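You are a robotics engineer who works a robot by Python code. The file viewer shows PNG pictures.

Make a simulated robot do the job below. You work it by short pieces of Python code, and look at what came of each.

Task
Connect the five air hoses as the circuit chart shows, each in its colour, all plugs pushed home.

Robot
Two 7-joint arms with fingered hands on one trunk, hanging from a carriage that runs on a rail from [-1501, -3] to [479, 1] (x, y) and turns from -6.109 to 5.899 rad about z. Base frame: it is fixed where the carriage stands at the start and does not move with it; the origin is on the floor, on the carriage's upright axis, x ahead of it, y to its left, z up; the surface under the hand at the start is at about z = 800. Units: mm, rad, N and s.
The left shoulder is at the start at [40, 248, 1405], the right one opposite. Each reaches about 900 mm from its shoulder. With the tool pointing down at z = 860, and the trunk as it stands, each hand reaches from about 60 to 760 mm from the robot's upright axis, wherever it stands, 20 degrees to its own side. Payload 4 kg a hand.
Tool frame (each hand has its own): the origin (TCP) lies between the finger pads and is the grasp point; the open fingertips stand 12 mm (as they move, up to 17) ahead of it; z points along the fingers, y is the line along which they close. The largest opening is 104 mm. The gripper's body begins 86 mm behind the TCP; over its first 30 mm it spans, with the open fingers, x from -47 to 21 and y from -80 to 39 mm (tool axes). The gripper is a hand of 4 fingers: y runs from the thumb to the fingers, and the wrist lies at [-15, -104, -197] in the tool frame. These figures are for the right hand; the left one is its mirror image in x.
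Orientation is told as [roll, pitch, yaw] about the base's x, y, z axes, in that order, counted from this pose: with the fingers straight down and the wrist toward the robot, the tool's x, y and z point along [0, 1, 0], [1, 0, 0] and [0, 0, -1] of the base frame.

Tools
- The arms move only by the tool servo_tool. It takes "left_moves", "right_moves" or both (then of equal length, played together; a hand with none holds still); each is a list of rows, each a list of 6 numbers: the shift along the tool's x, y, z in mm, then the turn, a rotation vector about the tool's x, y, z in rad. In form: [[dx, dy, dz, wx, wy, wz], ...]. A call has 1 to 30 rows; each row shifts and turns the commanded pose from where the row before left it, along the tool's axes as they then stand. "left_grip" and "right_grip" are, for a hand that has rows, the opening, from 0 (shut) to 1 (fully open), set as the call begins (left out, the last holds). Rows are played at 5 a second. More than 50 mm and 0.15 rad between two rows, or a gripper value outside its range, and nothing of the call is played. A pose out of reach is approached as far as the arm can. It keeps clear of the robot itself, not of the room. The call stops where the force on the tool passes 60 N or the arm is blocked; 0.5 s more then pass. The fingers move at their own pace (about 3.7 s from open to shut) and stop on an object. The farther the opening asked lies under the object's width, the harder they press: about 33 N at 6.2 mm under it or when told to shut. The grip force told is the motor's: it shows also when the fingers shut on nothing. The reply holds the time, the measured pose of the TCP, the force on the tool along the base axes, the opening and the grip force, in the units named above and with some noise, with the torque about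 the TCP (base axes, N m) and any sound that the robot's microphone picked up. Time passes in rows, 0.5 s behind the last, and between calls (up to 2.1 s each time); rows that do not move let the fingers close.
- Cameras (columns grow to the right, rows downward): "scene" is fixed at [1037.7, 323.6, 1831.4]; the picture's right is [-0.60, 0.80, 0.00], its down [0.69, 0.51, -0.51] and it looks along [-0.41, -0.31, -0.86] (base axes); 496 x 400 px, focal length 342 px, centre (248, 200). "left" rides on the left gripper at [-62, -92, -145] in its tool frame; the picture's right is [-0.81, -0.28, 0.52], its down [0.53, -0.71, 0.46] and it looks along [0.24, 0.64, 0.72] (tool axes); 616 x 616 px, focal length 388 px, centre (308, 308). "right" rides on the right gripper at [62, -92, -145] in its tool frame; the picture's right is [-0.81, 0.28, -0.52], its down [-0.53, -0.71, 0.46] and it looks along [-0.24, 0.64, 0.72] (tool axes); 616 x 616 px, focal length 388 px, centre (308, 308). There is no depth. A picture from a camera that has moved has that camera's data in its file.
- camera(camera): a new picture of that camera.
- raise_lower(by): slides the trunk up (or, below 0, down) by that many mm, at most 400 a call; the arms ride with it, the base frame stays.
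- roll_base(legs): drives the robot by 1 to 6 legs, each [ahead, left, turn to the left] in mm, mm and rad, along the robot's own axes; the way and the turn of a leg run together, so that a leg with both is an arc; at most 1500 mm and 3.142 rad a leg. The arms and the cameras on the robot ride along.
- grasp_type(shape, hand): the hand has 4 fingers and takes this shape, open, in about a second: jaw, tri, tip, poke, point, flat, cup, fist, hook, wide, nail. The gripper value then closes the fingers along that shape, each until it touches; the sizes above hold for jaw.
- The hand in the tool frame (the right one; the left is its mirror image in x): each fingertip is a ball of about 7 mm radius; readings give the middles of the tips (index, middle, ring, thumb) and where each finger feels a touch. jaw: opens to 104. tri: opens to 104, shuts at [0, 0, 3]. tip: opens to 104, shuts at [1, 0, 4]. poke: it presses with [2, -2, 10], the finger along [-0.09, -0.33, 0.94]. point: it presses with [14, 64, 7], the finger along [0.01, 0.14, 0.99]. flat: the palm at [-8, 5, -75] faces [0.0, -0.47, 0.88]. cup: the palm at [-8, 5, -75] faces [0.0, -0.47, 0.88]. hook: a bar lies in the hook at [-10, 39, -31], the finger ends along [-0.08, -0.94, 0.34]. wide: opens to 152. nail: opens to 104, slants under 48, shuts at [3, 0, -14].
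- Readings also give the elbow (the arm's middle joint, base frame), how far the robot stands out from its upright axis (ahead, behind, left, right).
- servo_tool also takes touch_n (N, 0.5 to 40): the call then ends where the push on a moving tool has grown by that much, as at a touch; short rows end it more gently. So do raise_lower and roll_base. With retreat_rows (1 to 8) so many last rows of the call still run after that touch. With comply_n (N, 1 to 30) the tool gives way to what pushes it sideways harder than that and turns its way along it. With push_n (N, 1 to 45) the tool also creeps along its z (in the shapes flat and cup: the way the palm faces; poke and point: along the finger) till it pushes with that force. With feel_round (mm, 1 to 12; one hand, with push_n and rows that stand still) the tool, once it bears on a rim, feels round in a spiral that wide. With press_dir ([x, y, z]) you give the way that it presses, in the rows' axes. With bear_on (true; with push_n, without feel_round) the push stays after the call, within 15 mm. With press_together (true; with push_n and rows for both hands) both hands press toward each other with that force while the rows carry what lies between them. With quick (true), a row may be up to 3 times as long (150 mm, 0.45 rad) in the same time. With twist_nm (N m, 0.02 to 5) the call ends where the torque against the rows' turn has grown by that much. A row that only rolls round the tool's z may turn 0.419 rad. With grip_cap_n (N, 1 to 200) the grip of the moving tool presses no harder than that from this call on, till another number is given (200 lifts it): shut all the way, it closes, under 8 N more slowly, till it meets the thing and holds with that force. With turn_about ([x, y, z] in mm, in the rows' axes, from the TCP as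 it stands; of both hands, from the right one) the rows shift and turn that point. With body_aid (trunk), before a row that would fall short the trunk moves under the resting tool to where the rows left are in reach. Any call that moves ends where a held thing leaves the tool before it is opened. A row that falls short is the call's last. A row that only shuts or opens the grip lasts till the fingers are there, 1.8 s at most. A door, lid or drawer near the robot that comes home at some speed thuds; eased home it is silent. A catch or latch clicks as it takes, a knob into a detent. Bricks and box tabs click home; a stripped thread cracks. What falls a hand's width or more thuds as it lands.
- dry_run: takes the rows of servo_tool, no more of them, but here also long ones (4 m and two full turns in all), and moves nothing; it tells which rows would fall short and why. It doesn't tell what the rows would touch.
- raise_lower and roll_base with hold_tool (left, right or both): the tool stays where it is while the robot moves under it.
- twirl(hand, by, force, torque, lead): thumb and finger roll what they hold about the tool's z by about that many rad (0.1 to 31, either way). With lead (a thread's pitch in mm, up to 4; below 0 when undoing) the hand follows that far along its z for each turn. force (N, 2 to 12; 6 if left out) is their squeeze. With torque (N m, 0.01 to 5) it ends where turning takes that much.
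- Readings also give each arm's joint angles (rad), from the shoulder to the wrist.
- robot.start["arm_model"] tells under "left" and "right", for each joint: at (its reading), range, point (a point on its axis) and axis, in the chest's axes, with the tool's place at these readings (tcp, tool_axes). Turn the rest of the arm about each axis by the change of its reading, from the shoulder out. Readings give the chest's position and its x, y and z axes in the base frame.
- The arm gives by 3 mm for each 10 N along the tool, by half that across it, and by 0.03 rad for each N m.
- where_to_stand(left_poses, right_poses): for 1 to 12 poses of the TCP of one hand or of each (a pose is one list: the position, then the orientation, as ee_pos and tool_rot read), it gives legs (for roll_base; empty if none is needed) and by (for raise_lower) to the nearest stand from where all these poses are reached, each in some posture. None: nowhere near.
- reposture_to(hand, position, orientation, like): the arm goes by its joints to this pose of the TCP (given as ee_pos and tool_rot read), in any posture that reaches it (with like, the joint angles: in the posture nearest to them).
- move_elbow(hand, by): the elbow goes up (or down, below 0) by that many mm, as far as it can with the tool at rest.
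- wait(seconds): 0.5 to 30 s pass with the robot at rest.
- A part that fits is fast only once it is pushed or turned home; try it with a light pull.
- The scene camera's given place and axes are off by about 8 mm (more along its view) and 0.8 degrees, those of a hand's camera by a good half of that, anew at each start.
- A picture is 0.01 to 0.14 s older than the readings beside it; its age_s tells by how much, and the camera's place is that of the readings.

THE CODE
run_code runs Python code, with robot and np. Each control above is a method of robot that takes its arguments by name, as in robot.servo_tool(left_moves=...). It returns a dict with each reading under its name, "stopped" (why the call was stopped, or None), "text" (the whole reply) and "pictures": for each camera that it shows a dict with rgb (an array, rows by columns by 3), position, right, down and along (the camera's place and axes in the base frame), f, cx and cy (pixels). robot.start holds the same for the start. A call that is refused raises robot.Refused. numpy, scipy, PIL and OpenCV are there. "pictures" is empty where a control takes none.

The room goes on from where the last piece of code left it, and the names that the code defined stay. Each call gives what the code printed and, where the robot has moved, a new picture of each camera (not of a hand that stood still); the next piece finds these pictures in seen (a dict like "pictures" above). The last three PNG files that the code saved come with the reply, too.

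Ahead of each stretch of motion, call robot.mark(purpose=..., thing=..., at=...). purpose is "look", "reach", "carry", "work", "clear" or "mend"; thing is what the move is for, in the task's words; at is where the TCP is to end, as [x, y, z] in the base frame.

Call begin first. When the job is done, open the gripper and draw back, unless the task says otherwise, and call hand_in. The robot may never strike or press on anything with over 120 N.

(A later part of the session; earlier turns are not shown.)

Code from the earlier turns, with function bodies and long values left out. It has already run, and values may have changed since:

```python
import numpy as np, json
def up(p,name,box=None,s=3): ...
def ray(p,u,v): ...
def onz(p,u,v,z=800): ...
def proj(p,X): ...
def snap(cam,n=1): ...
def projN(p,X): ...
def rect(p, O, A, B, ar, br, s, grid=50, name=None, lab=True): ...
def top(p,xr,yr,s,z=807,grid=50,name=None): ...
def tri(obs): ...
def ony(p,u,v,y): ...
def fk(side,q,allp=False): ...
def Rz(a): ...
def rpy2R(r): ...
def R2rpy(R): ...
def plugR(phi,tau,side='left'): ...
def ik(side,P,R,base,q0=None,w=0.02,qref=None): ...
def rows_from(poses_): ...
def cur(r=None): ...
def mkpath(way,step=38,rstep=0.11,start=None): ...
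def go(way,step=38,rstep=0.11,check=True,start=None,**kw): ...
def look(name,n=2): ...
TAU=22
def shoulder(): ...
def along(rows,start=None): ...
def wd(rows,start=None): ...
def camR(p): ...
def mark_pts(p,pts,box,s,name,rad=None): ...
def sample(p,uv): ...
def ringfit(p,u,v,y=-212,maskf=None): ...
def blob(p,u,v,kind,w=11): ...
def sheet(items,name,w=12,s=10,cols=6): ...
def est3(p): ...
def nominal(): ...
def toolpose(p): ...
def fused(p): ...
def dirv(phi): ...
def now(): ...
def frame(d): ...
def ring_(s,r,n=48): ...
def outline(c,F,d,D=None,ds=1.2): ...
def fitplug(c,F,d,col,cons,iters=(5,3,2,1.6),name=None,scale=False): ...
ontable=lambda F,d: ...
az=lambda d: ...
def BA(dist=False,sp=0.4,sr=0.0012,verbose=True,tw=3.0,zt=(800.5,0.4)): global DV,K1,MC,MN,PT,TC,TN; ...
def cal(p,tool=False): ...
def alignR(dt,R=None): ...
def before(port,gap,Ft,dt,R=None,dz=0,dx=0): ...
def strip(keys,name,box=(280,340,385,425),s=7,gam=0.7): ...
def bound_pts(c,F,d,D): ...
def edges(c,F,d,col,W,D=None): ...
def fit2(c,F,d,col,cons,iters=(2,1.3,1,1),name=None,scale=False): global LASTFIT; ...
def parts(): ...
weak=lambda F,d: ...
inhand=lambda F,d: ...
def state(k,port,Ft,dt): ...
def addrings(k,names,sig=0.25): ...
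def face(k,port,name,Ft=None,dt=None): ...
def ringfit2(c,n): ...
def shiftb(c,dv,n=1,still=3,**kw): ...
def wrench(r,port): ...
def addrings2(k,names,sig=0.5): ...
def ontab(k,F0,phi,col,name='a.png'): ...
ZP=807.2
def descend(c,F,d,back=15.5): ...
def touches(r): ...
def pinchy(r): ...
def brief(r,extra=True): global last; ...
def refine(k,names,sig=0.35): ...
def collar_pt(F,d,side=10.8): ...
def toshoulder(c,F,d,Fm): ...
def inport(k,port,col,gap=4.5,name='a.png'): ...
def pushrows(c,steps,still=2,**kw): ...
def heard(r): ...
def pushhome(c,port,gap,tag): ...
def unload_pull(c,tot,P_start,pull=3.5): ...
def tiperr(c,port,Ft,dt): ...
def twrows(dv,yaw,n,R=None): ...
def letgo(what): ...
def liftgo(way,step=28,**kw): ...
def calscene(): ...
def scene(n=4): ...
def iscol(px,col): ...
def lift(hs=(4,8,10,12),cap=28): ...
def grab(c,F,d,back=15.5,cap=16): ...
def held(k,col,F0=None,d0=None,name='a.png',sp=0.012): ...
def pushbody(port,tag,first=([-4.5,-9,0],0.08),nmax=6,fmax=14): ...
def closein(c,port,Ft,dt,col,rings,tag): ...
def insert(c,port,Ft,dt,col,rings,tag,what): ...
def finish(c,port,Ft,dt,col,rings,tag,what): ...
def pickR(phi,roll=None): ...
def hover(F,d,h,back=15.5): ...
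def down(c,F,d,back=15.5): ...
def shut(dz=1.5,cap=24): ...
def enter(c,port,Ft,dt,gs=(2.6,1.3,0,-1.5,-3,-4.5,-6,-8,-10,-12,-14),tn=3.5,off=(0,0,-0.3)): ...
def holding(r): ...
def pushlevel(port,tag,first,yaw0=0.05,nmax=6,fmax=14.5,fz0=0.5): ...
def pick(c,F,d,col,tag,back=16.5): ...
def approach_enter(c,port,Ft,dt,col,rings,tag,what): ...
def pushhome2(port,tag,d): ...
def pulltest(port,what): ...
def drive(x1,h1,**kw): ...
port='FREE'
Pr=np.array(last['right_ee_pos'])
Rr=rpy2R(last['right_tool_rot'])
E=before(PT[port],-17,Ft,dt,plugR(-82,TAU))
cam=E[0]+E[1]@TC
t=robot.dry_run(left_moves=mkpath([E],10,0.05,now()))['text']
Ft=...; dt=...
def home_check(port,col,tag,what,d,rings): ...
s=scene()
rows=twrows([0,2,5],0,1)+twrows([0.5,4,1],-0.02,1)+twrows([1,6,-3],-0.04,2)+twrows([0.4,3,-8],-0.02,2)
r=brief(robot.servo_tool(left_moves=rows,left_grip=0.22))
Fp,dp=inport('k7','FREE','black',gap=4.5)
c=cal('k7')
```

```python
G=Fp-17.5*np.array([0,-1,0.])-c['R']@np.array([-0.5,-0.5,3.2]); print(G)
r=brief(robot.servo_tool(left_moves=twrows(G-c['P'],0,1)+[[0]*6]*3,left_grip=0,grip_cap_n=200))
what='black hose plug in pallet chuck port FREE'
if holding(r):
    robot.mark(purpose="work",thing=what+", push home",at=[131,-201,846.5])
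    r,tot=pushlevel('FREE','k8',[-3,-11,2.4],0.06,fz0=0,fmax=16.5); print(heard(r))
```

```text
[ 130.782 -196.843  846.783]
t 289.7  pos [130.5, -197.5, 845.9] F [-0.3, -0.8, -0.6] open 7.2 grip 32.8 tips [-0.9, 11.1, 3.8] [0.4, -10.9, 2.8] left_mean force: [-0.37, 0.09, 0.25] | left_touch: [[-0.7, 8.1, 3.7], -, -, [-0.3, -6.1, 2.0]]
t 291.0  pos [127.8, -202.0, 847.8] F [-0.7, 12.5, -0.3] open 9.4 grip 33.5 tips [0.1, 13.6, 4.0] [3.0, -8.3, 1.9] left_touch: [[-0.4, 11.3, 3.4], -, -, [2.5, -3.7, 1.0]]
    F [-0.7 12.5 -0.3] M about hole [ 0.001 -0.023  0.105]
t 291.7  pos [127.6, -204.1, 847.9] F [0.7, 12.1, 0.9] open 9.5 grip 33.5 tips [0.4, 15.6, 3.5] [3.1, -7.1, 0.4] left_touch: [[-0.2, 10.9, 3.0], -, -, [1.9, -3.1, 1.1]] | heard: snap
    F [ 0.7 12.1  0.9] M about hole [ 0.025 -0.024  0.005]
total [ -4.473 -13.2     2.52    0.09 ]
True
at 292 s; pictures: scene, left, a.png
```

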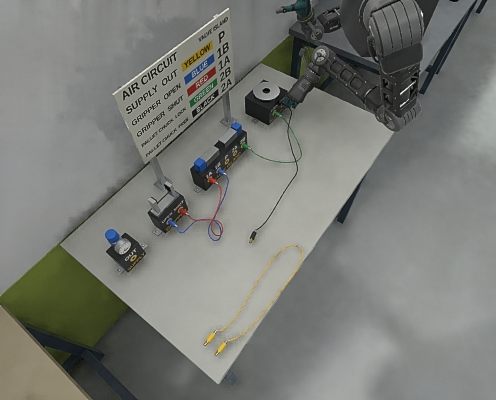

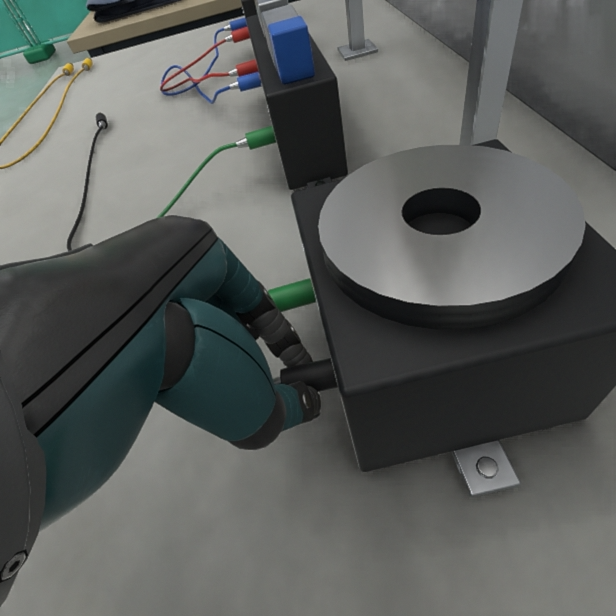

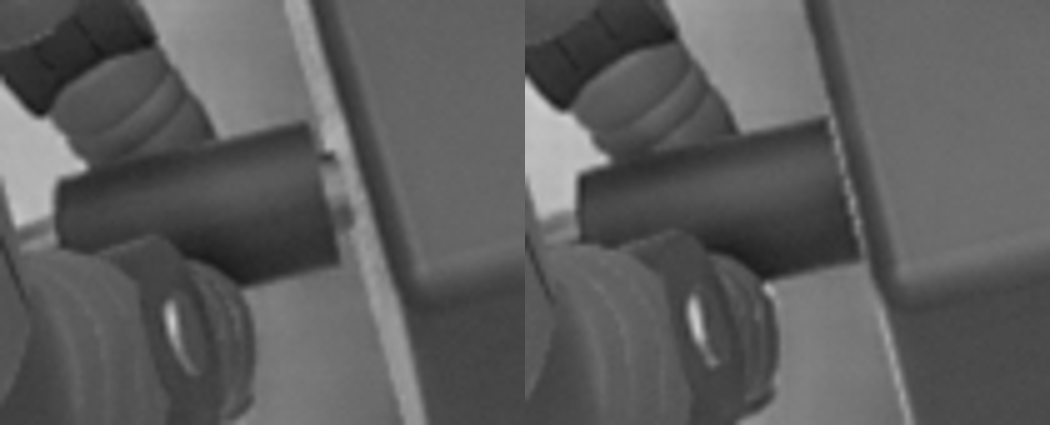

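```python
r=pulltest('FREE',what)
if r['left_mean force'][1]<-2.2:
    r=letgo(what); p=look('k9',3); inport('k9','FREE','black',gap=0.3); inport('k9','LOCK','green',gap=0.3,name='b.png')
    F=np.array([669,25,ZP]); d=dirv(14); H=hover(F,d,24)
    way=[([215,-115,882],plugR(-78,TAU)),([420,-45,878],plugR(-38,TAU)),([600,10,865],plugR(0,TAU)),H]
    rows=mkpath(way,38,0.11,now()); print(len(rows)); print(robot.dry_run(left_moves=rows)['text'])
    for P,R in way: print(ik('left',P,R,(15,-0.87,1340),np.array(last['left_joint angles']))[:3])
```

```text
t 293.3  pos [125.7, -199.3, 847.1] F [-2.1, -6.9, 0.5] open 9.6 grip 33.2 tips [-0.4, 13.8, 4.2] [-1.4, -8.6, 0.9] left_mean force: [-1.73, -7.38, 0.16] | left_touch: [[-0.8, 11.3, 2.9], -, -, [-2.0, -3.2, 2.1]]
t 294.9  pos [130.0, -173.9, 872.4] F [-0.8, 0.0, 0.2] open 23.0 grip 0.0 tips [0.1, 18.4, 3.7] [-0.5, -18.9, 3.4] 
k9 front-port [-0.363 -0.744 -0.178] dir [-0.002 -1.    -0.   ] {'n': 126, 'med': 0.09, 'scale': 0.999, 'bias': -0.01, 'dv': 0.15}
k9 front-port [-0.479 -0.914 -0.38 ] dir [ 0.021 -1.     0.016] {'n': 103, 'med': 0.07, 'scale': 1.008, 'bias': 0.01, 'dv': 0.132}
20
every row is in reach
left fingertips at the last pose, as now bent (base frame): [[649.0, 39.0, 830.0], [628.0, 11.0, 876.0], [611.0, 4.0, 876.0], [658.0, 2.0, 832.0]]
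(array([-0.651,  0.219, -0.886,  2.207, -1.1  , -1.522,  2.04 ]), np.float64(0.00015476139077390038), np.float64(0.3064307744243009))
(array([-0.576,  0.009, -0.276,  2.229, -0.88 , -1.621,  2.074]), np.float64(0.00019525976754594158), np.float64(0.2846032708887112))
(array([-0.043, -0.116,  0.275,  1.807, -0.85 , -1.765,  2.134]), np.float64(0.00028048114184955675), np.float64(0.24240660460096697))
(array([ 0.197, -0.126,  0.49 ,  1.502, -0.913, -1.713,  2.273]), np.float64(0.00022706932265641153), np.float64(0.27509275473347206))
at 295 s; pictures: scene, left, a.png, b.png
```

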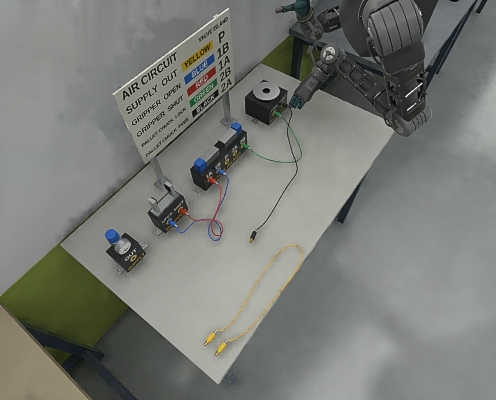

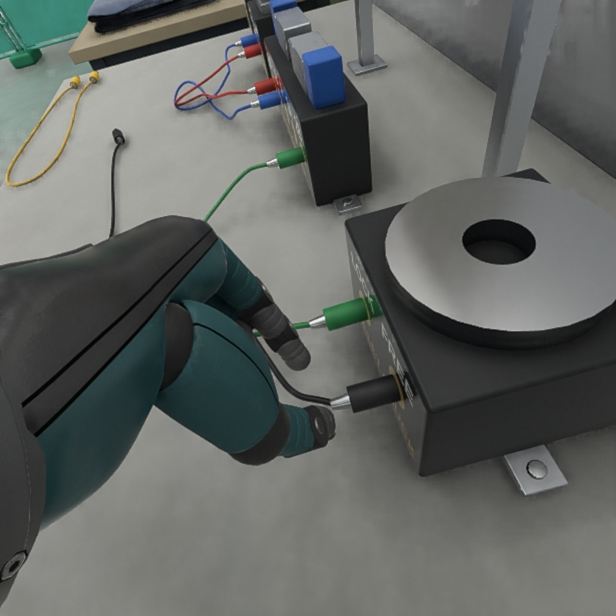

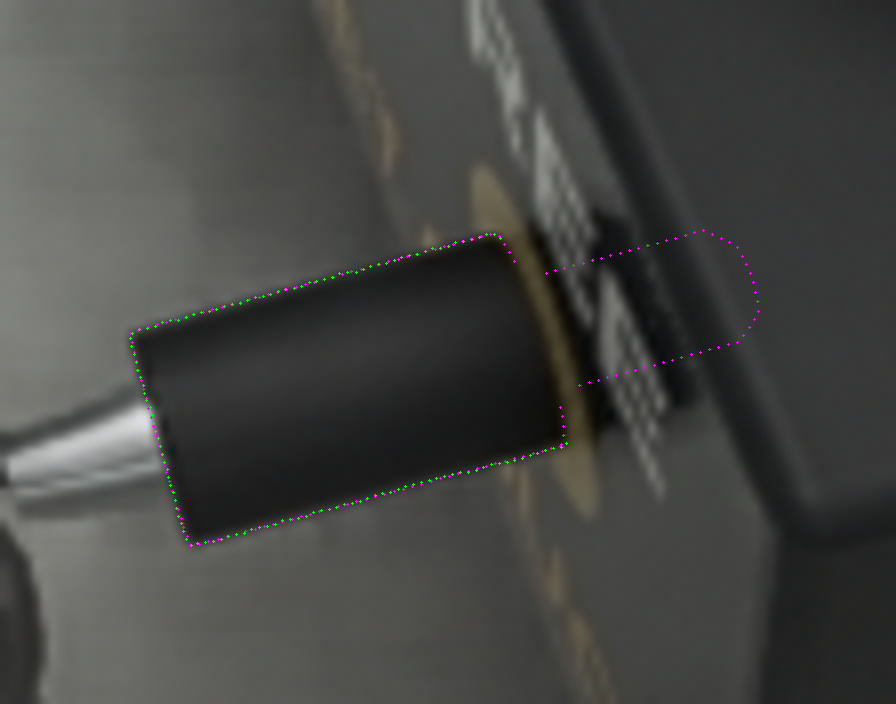

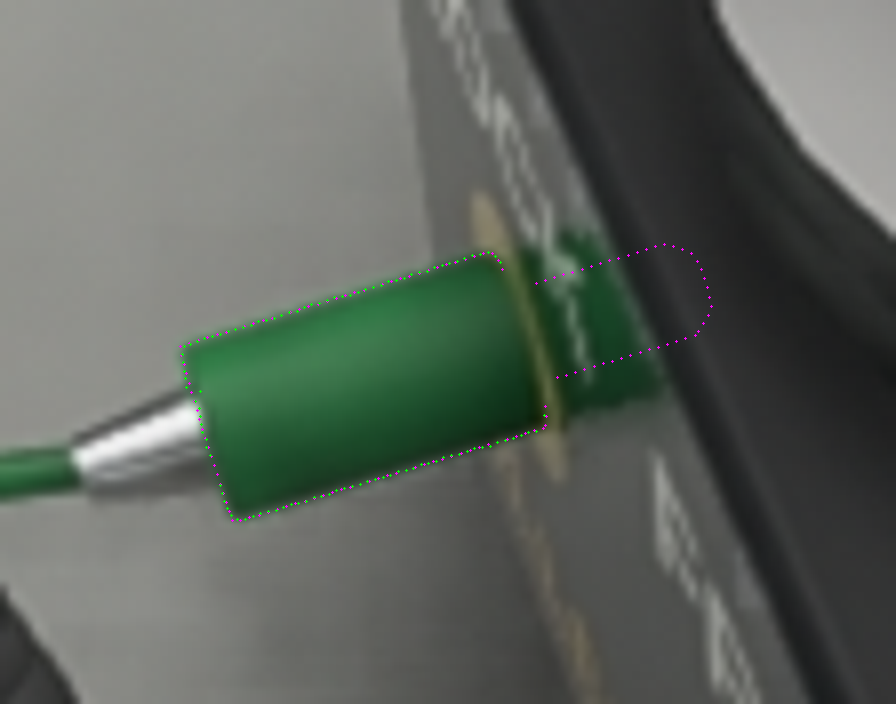

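```python
robot.mark(purpose="reach",thing="second plug of the black hose",at=hover(F,d,0)[0].tolist())
r=go(way,start=now())
p=look('k10',3); c,F,d=ontab('k10',F[:2],az(d),'black')
```

```text
t 299.3  pos [651.7, 21.0, 834.6] F [-0.5, 0.7, 0.4] open 23.0 grip 0.0 tips [0.1, 18.4, 3.7] [-0.5, -18.9, 3.4] 
k10 [667.353  26.344 807.2  ] 14.9 {'n': 140, 'med': 0.13, 'scale': 0.991, 'bias': 0.25, 'dv': 0.058}
at 299 s; pictures: scene, left, a.png
```

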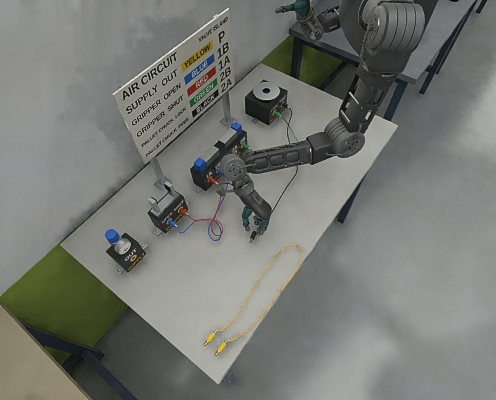

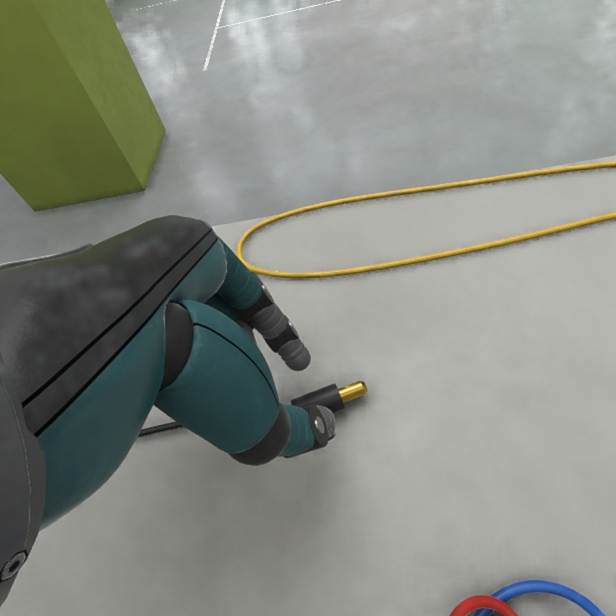

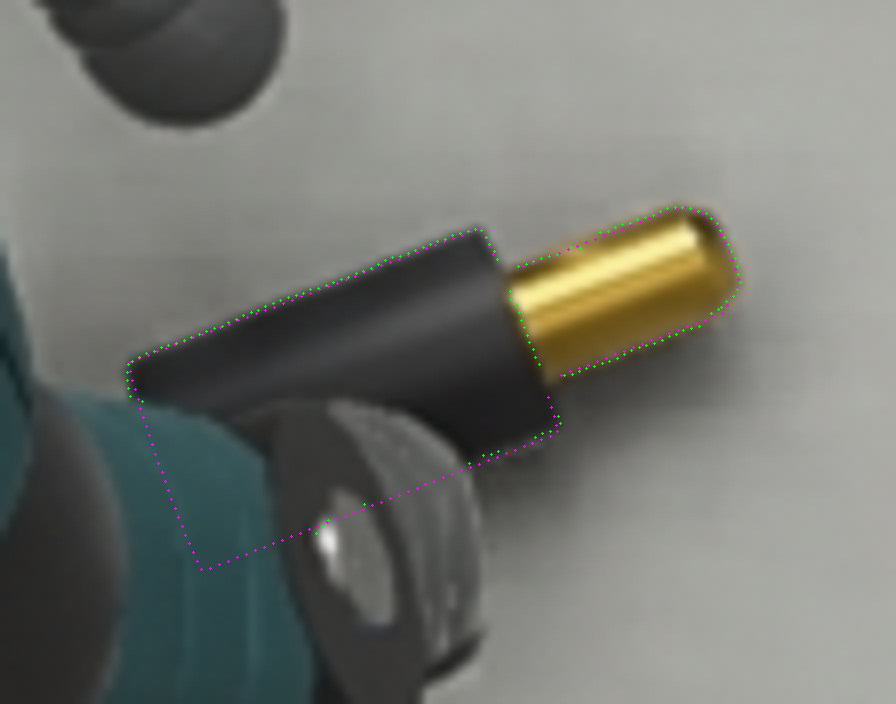

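```python
Ft,dt=pick(c,F,d,'black','k11',back=16.5)
port='2A'; B=before(PT[port],16,Ft,dt)
robot.mark(purpose="carry",thing="black hose plug to valve island port 2A",at=B[0].tolist())
r=go([([595,-15,858],plugR(-22,TAU)),([510,-70,860],plugR(-62,TAU)),([450,-132,854],plugR(-86,TAU)),B],step=28,start=now())
p=look('k12',3); refine('k12',['2A','P']); Ft,dt=held('k12','black',Ft,dt); c=state('k12',port,Ft,dt)
```

```text
t 301.4 STOP stopped in row 8 (left hand): the force on the tool changed by as much as was asked; the commanded pose now li pos [650.5, 20.1, 813.1] F [-0.6, -0.3, 1.2] open 23.0 grip 0.1 tips [-0.1, 18.8, 4.1] [-0.5, -18.9, 3.4] left_touch: [[5.7, 19.1, 11.8], -, -, -]
t 303.4  pos [651.1, 18.4, 810.7] F [-0.6, 0.2, 2.6] open 10.6 grip 23.8 tips [-2.0, 10.9, 3.6] [0.7, -12.0, 1.7] left_mean force: [-0.85, 0.03, 4.13] | left_touch: [[-1.6, 6.8, 3.5], -, -, [-0.2, -7.3, 2.9]]
t 304.7  pos [649.0, 19.1, 844.5] F [-0.1, 0.6, -0.3] open 13.6 grip 5.7 tips [-1.0, 11.4, 4.0] [-2.1, -13.2, 3.0] left_touch: [[-0.8, 7.0, 3.6], -, -, [-0.8, -6.5, 3.2]]
k11 Ft [-15.677   0.951  10.796] dt [-0.922  0.096  0.375] mid [-1.384 -0.545  4.989] pitch 22.0 n 151 med 0.1 y0 -0.32 scale at y0 1.005 bnd (11, -0.1)
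t 309.4  pos [444.7, -169.4, 848.2] F [0.5, 0.7, 0.6] open 15.0 grip 5.5 tips [-1.0, 11.4, 4.0] [-1.5, -12.9, 1.5] left_touch: [[-1.7, 7.5, 4.4], -, -, [0.0, -7.7, 4.9]]
  rings 2A[ 0.1 -1.2] P[ 0.1 -1.2] dv [-0.348  0.279 -0.434]
k12 Ft [-15.187  -0.323  10.866] dt [-0.928  0.029  0.372] mid [-0.805 -0.771  5.105] pitch 21.8 n 141 med 0.08 y0 -0.43 scale at y0 1.006 bnd (11, -0.09)
  tip-port [-0.583 16.86   0.29 ] front-port [ 0.431 31.925  0.137] dir [-0.067 -0.998  0.01 ]
at 309 s; pictures: scene, left, a.png
```

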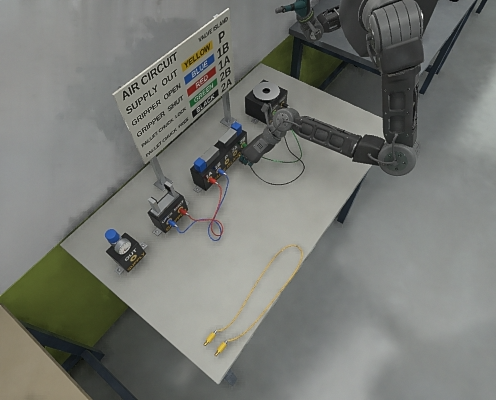

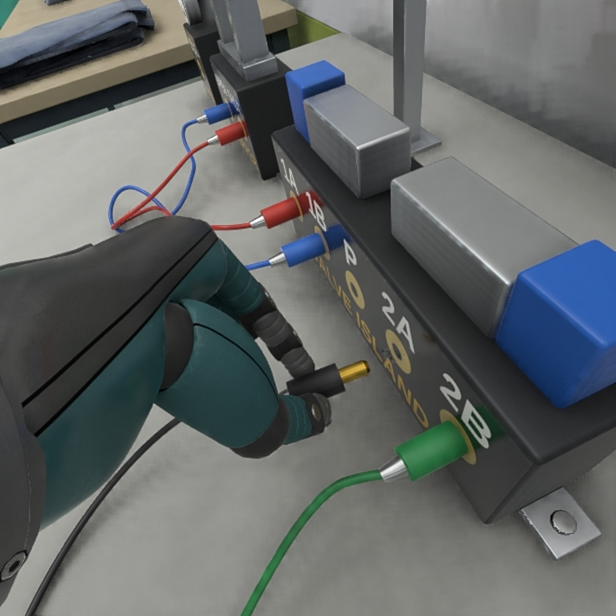

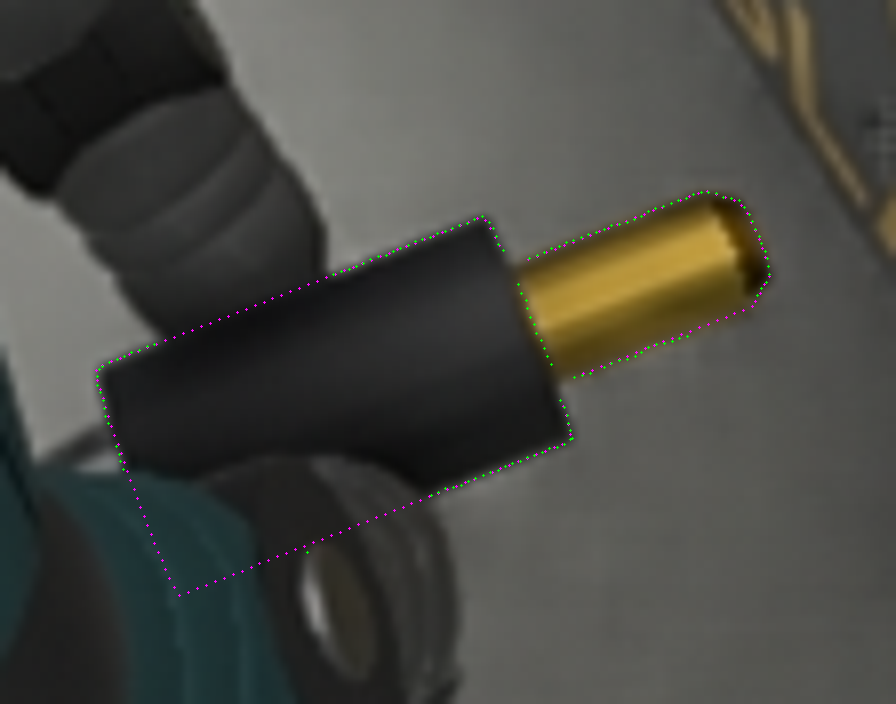

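```python
c,Ft,dt=approach_enter(c,port,Ft,dt,'black',['P'],'k13','black hose plug into valve island port 2A')
```

```text
t 310.3  pos [442.0, -182.2, 850.0] F [-0.1, 0.0, -0.7] open 15.0 grip 5.1 tips [-1.0, 11.4, 4.0] [-1.5, -12.9, 1.5] left_touch: [[-0.8, 7.1, 5.0], -, -, [-0.1, -7.4, 4.7]]
  rings P[-1.1  0. ] 2A[-1.4 -0.2] dv [-0.322 -0.543  0.008]
k13a Ft [-15.541  -0.724  10.165] dt [-0.933  0.022  0.358] mid [-1.074 -1.065  4.612] pitch 21.0 n 127 med 0.1 y0 -0.45 scale at y0 1.01 bnd (11, -0.1)
  tip-port [-1.325  3.066  1.007] front-port [-1.174 18.164  0.769] dir [-0.01  -1.     0.016]
t 312.2 STOP stopped in row 7 (left hand): the force on the tool changed by as much as was asked; the commanded pose now li pos [443.0, -186.4, 848.5] F [0.3, 2.7, 0.1] open 12.0 grip 9.1 tips [-1.2, 12.3, 4.4] [1.0, -13.5, 2.8] left_touch: [[-1.5, 6.2, 4.3], -, -, [0.7, -7.4, 3.8]]
  rings P[-1.   0.5] dv [-0.003 -0.57   0.081]
k13b Ft [-14.209  -0.655  10.765] dt [-0.927  0.01   0.375] mid [ 0.16  -0.815  4.954] pitch 22.0 n 113 med 0.1 y0 -0.6 scale at y0 1.007 bnd (11, -0.05)
  tip-port [ 0.428  0.084 -1.864] front-port [ 0.543 15.179 -1.485] dir [-0.008 -1.    -0.025]
at 312 s; pictures: scene, left, b.png, c.png
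```

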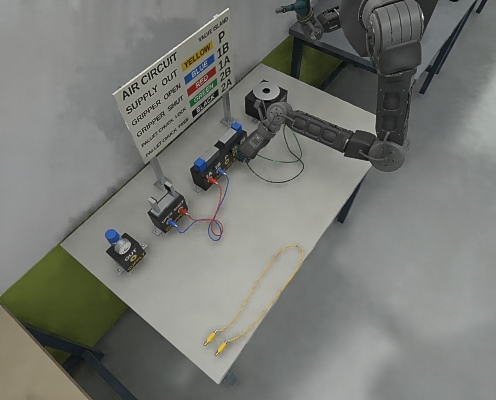

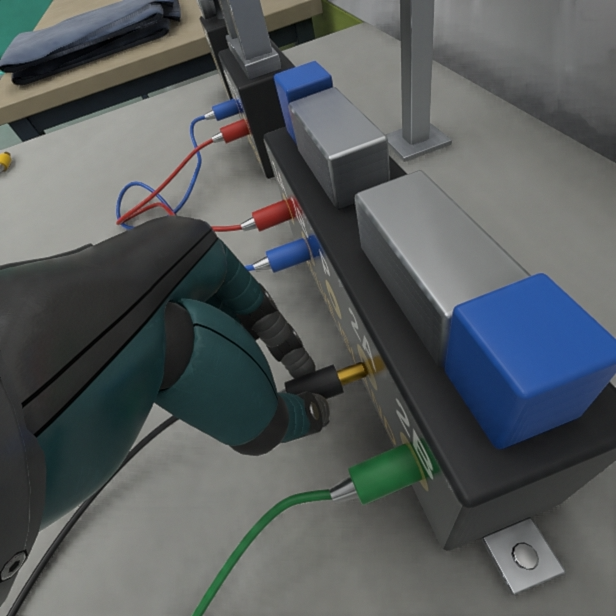

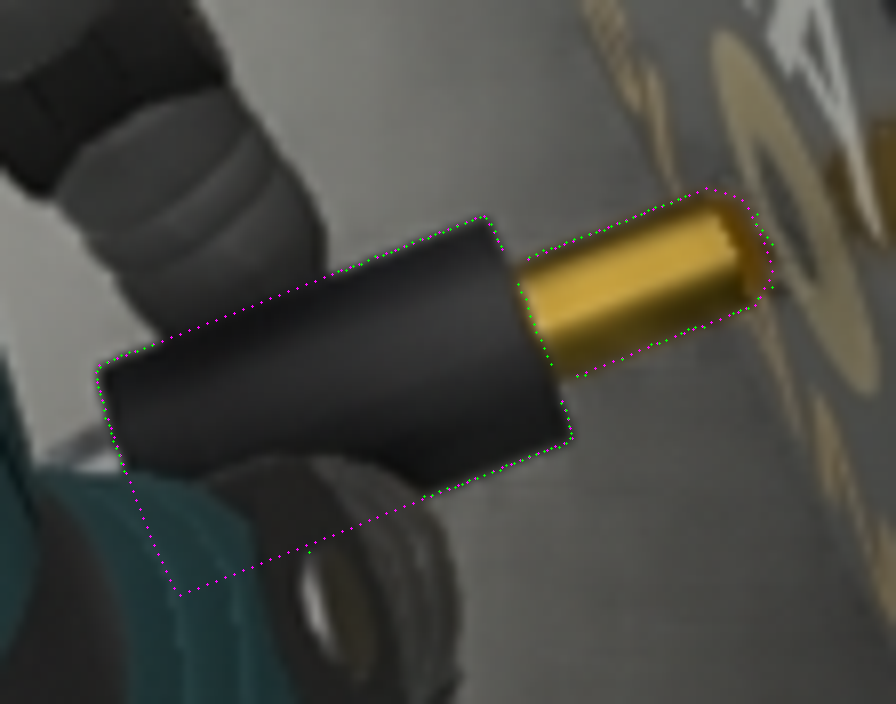

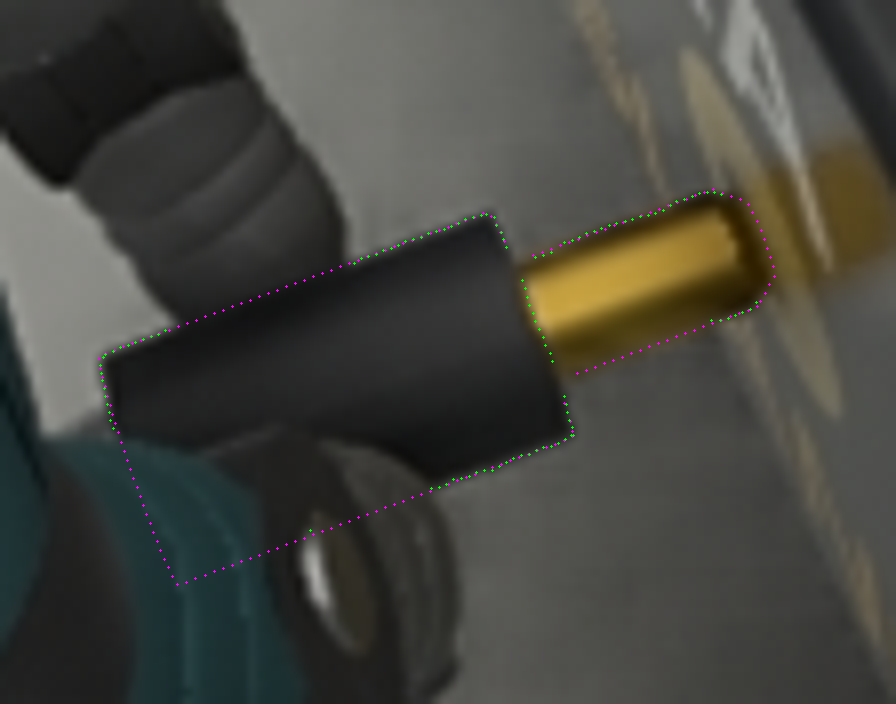

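```python
Ft=np.array([-14.3,-0.5,10.85]); dt=np.array([-0.927,0.015,0.374]); dt/=np.linalg.norm(dt)
r=enter(c,port,Ft,dt,gs=(2.8,2.2,1,-0.5,-2,-3.5,-5,-7,-9,-11),off=(0,0,0),tn=3)
look('k14',3); refine('k14',['P']); Ft,dt=held('k14','black',Ft,dt,name='c.png',sp=0.005); c=state('k14',port,Ft,dt)
```

```text
t 314.5 STOP stopped in row 9 (left hand): the force on the tool changed by as much as was asked; the commanded pose now li pos [441.1, -190.6, 849.1] F [0.7, 0.0, -0.5] open 11.2 grip 10.0 tips [-1.2, 12.3, 4.4] [-0.3, -12.3, 3.4] left_touch: [[-1.1, 6.8, 3.5], -, -, [0.3, -7.4, 3.9]]
  rings P[-0.9  0.5] dv [ 0.043 -0.519  0.11 ]
k14 Ft [-13.688   0.38   11.964] dt [-0.928  0.031  0.37 ] mid [ 0.704 -0.108  6.229] pitch 21.7 n 107 med 0.1 y0 -0.15 scale at y0 0.998 bnd (11, 0.04)
  tip-port [ 0.465 -4.781 -0.917] front-port [ 0.262 10.317 -1.006] dir [ 0.013 -1.     0.006]
at 315 s; pictures: scene, left, c.png
```

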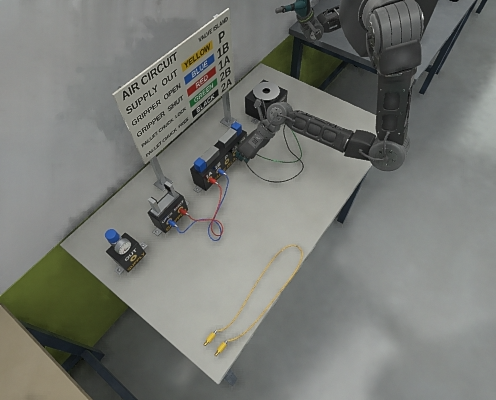

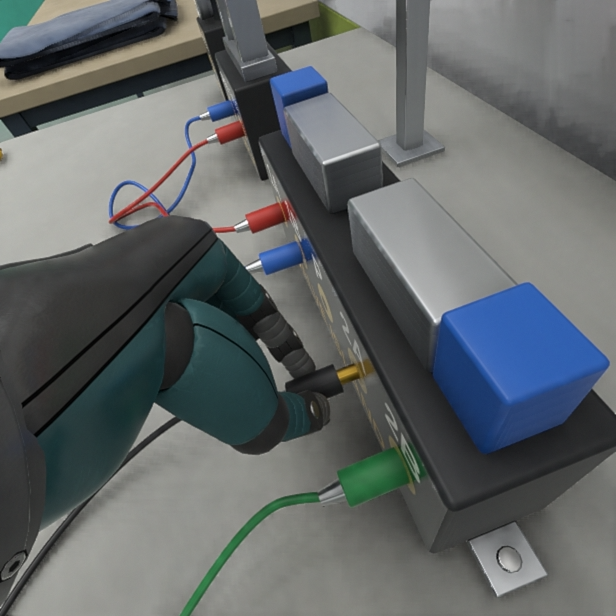

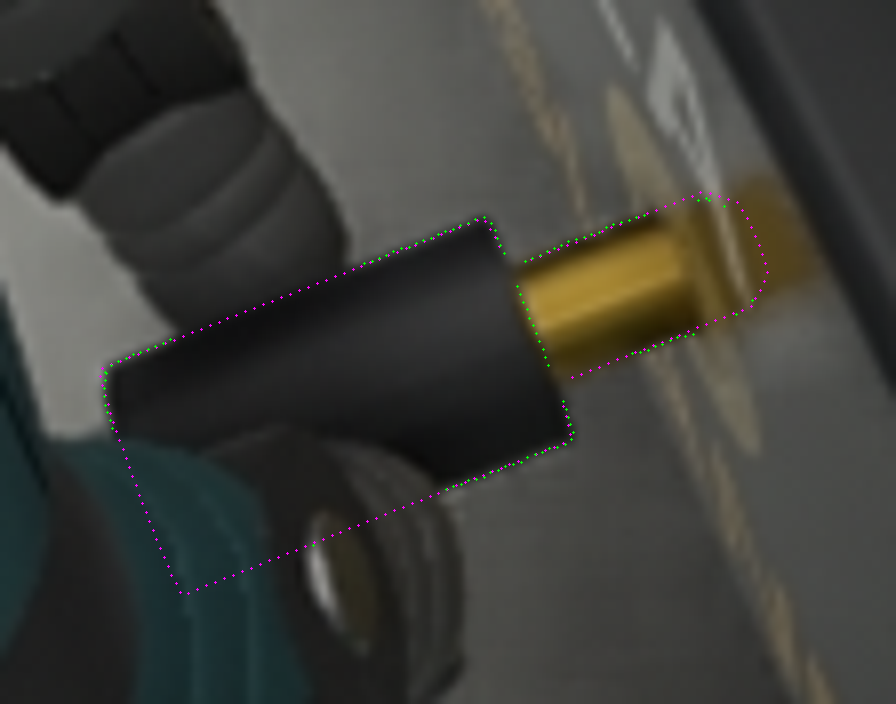

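```python
def push12(port,d):
    yaw=float(np.clip(0.1-last['left_tool_rot'][2],0.04,0.12)); dx=-3+np.clip(28*d[0],-2,1)
    r=brief(robot.servo_tool(left_moves=twrows([dx/2,-6,0.3],yaw/2,3),left_grip=0,grip_cap_n=19)); Fm,M=wrench(r,port)
    if not holding(r) or heard(r): return r
    r=brief(robot.servo_tool(left_moves=twrows([dx/2,-7,0.6],yaw/2,4),left_grip=0,grip_cap_n=200)); Fm,M=wrench(r,port); print(now()[0])
    return r
r=push12(port,c['R']@dt); look('k15',2); held('k15','black',Ft,dt,sp=0.005)
```

```text
t 315.6  pos [441.6, -194.6, 849.4] F [0.5, 4.9, 1.1] open 10.3 grip 19.1 tips [-1.8, 10.9, 4.3] [1.2, -11.8, 2.6] left_touch: [[-1.4, 7.0, 5.2], -, -, [0.9, -7.5, 4.0]]
    F [0.5 4.9 1.1] M about hole [0.007 0.003 0.015]
t 316.8  pos [441.9, -198.8, 850.8] F [0.1, 12.5, 2.6] open 8.1 grip 33.2 tips [-0.3, 12.5, 3.6] [3.1, -8.2, 0.6] left_touch: [[0.2, 8.9, 4.1], -, -, [3.4, -4.6, 3.4]]
    F [ 0.1 12.5  2.6] M about hole [ 0.024 -0.03   0.09 ]
[ 441.764 -197.975  850.324]
k15 Ft [-10.788   0.219  11.957] dt [-0.923 -0.119  0.365] mid [3.523 2.068 6.299] pitch 21.4 n 86 med 0.14 y0 2.15 scale at y0 1.006 bnd (11, 0.07)
at 317 s; pictures: scene, left, a.png
```

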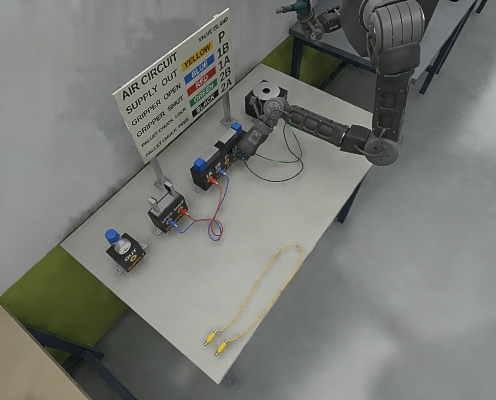

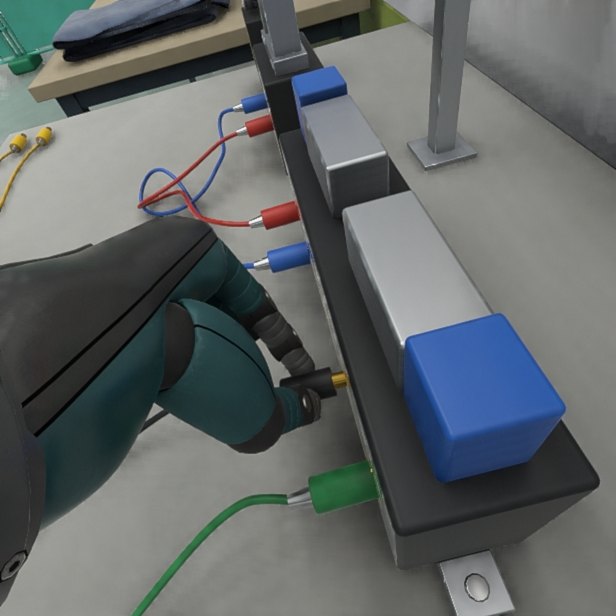

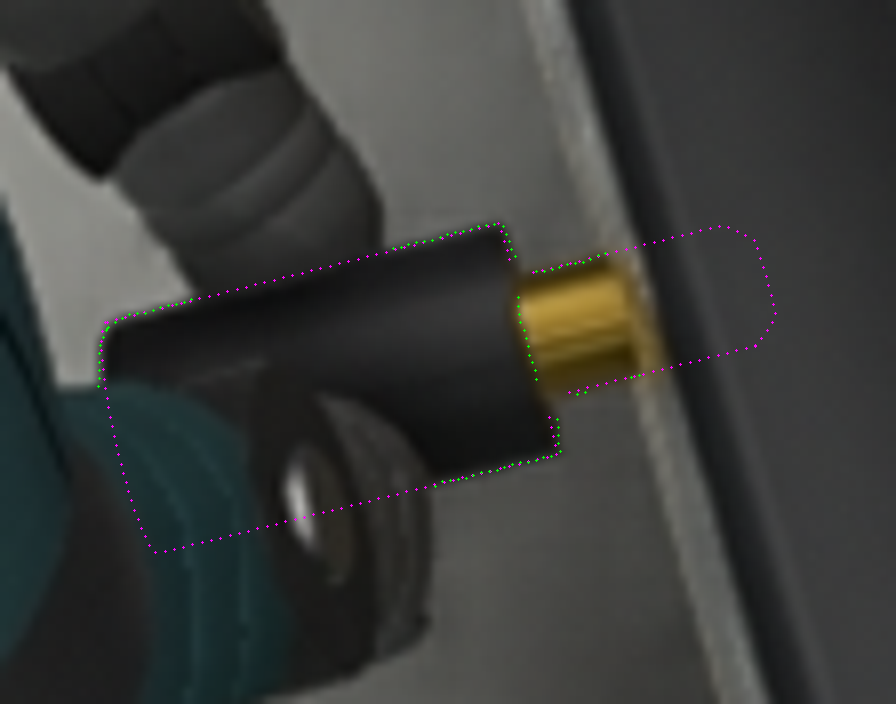

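```python
r=brief(robot.servo_tool(left_moves=twrows([-2.2,-1,0.2],0.02,2))); Fm,M=wrench(r,port); print(now()[0])
```

```text
t 317.4  pos [439.4, -199.3, 849.7] F [1.8, 12.6, 1.6] open 7.9 grip 32.5 tips [-1.4, 13.2, 3.9] [3.1, -8.2, 0.6] left_touch: [[0.1, 8.6, 4.0], -, -, [1.9, -3.9, 2.7]]
    F [ 1.8 12.6  1.6] M about hole [0.011 0.003 0.007]
[ 440.009 -199.045  850.285]
at 317 s; pictures: scene
```

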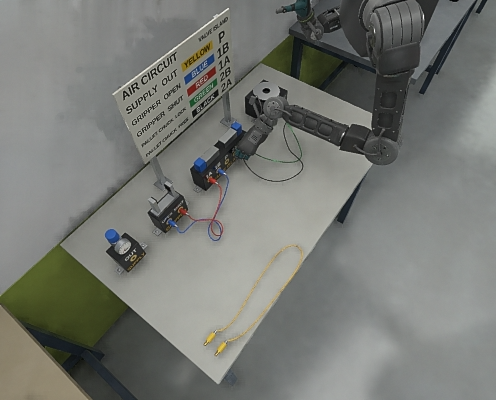

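```python
def pushon(port,nmax=4):
    for j in range(nmax):
        Fm=np.array(last['left_contact_force']); M=np.array(last['left_wrist_torque'])+np.cross(np.array(last['left_ee_pos'])-PT[port]-[0,-5,0],Fm)/1000
        if Fm[1]>15 or Fm[2]>3.4 or last['left_opening']<7.1: print('held back'); return last
        dy=-3 if Fm[1]<10.5 else -1.8 if abs(M[2])<0.06 else -1
        r=brief(robot.servo_tool(left_moves=twrows([np.clip(-22*M[2],-2.2,1),dy,0.1],float(np.clip(0.22*M[2],-0.02,0.02)),2))); wrench(r,port); print('   ',now()[0])
        if heard(r) or not holding(r): break
    return r
r=pushon(port)
```

```text
t 318.0  pos [439.4, -200.0, 849.9] F [2.5, 13.3, 2.4] open 7.8 grip 32.9 tips [-1.4, 13.2, 3.9] [1.2, -8.2, 0.9] left_touch: [[-0.5, 8.9, 4.7], -, -, [2.5, -4.1, 2.6]]
    F [ 2.5 13.3  2.4] M about hole [-0.007  0.009 -0.07 ]
    [ 439.977 -199.742  850.101]
t 318.5  pos [439.8, -200.8, 849.8] F [0.3, 15.5, 3.2] open 7.8 grip 32.7 tips [-1.4, 13.2, 3.9] [1.8, -9.4, 1.2] left_touch: [[0.0, 8.9, 5.0], -, -, [1.7, -4.3, 3.1]]
    F [ 0.3 15.5  3.2] M about hole [ 0.038 -0.002  0.034]
    [ 440.475 -200.092  850.002]
held back
at 319 s; pictures: scene
```

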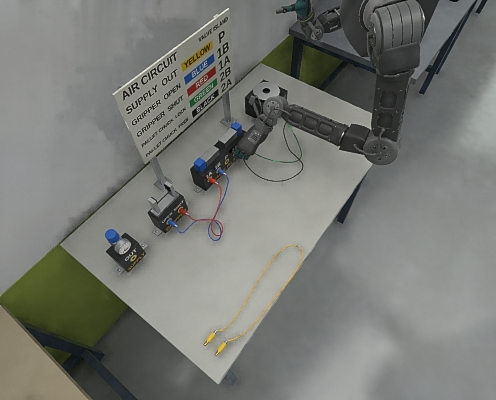

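```python
r=brief(robot.servo_tool(left_moves=twrows([-0.7,0,1.4],0.01,2)+[[0]*6])); Fm,M=wrench(r,port); print(now()[0])
```

```text
t 319.2  pos [439.0, -203.1, 851.7] F [0.1, 8.4, 0.0] open 7.8 grip 32.8 tips [-1.4, 13.2, 3.9] [1.0, -8.9, 1.2] left_touch: [[-0.3, 9.5, 5.3], -, -, [2.3, -4.1, 2.8]] | heard: snap
    F [0.1 8.4 0. ] M about hole [ 0.018  0.001 -0.025]
[ 439.223 -202.908  851.375]
at 319 s; pictures: scene, left
```

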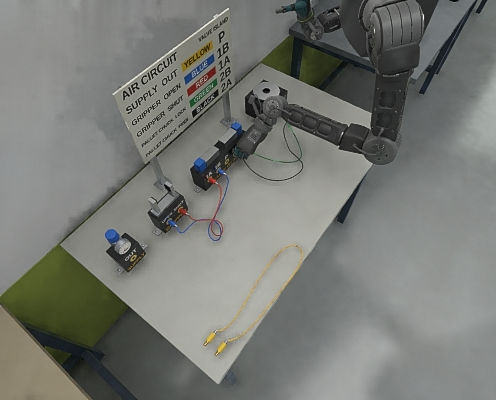

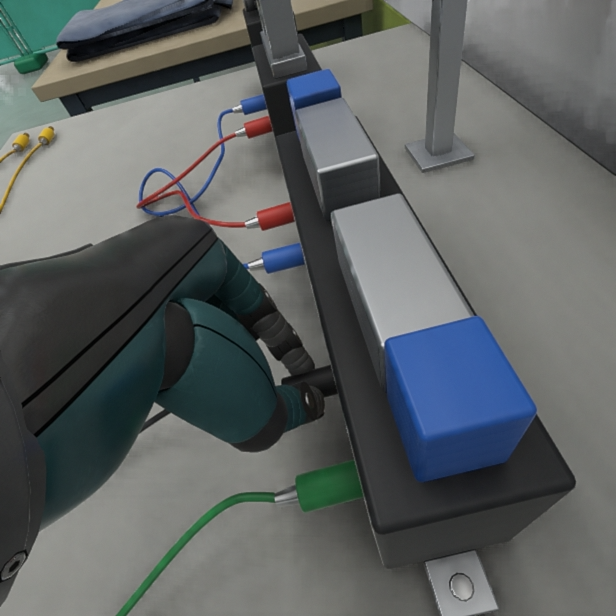

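```python
what='black hose plug in valve island port 2A'
r=pulltest('2A',what)
if r['left_mean force'][1]<-2.2:
    r=letgo(what); p=look('k16',3); refine('k16',['P']); inport('k16','2A','black',gap=0.3); inport('k16','2B','green',gap=0.3,name='b.png')
    s=scene(); top(s,(100,1060),(-260,210),1.5,grid=50,name='c.png')
```

```text
t 320.8  pos [438.7, -199.9, 851.0] F [0.6, -5.4, -1.8] open 7.9 grip 33.4 tips [-0.2, 12.7, 3.9] [-1.2, -8.7, 2.3] left_mean force: [0.63, -5.99, -1.3] | left_touch: [[-1.1, 10.0, 5.0], -, -, [-1.7, -5.3, 3.3]]
t 322.5  pos [439.8, -175.1, 876.0] F [-0.2, 0.7, 0.3] open 21.0 grip 0.1 tips [0.0, 19.1, 5.2] [-0.5, -19.5, 2.0] 
  rings P[ 0.5 -1.2] dv [-0.43   0.426 -0.383]
k16 front-port [-0.214  0.523 -0.104] dir [ 0.027 -1.     0.013] {'n': 124, 'med': 0.07, 'scale': 1.007, 'bias': -0.09, 'dv': 0.141}
k16 front-port [-0.179  0.263 -0.044] dir [ 0.011 -1.     0.003] {'n': 73, 'med': 0.15, 'scale': 1.007, 'bias': 0.12, 'dv': 0.153}
at 322 s; pictures: scene, left, a.png, b.png, c.png
```

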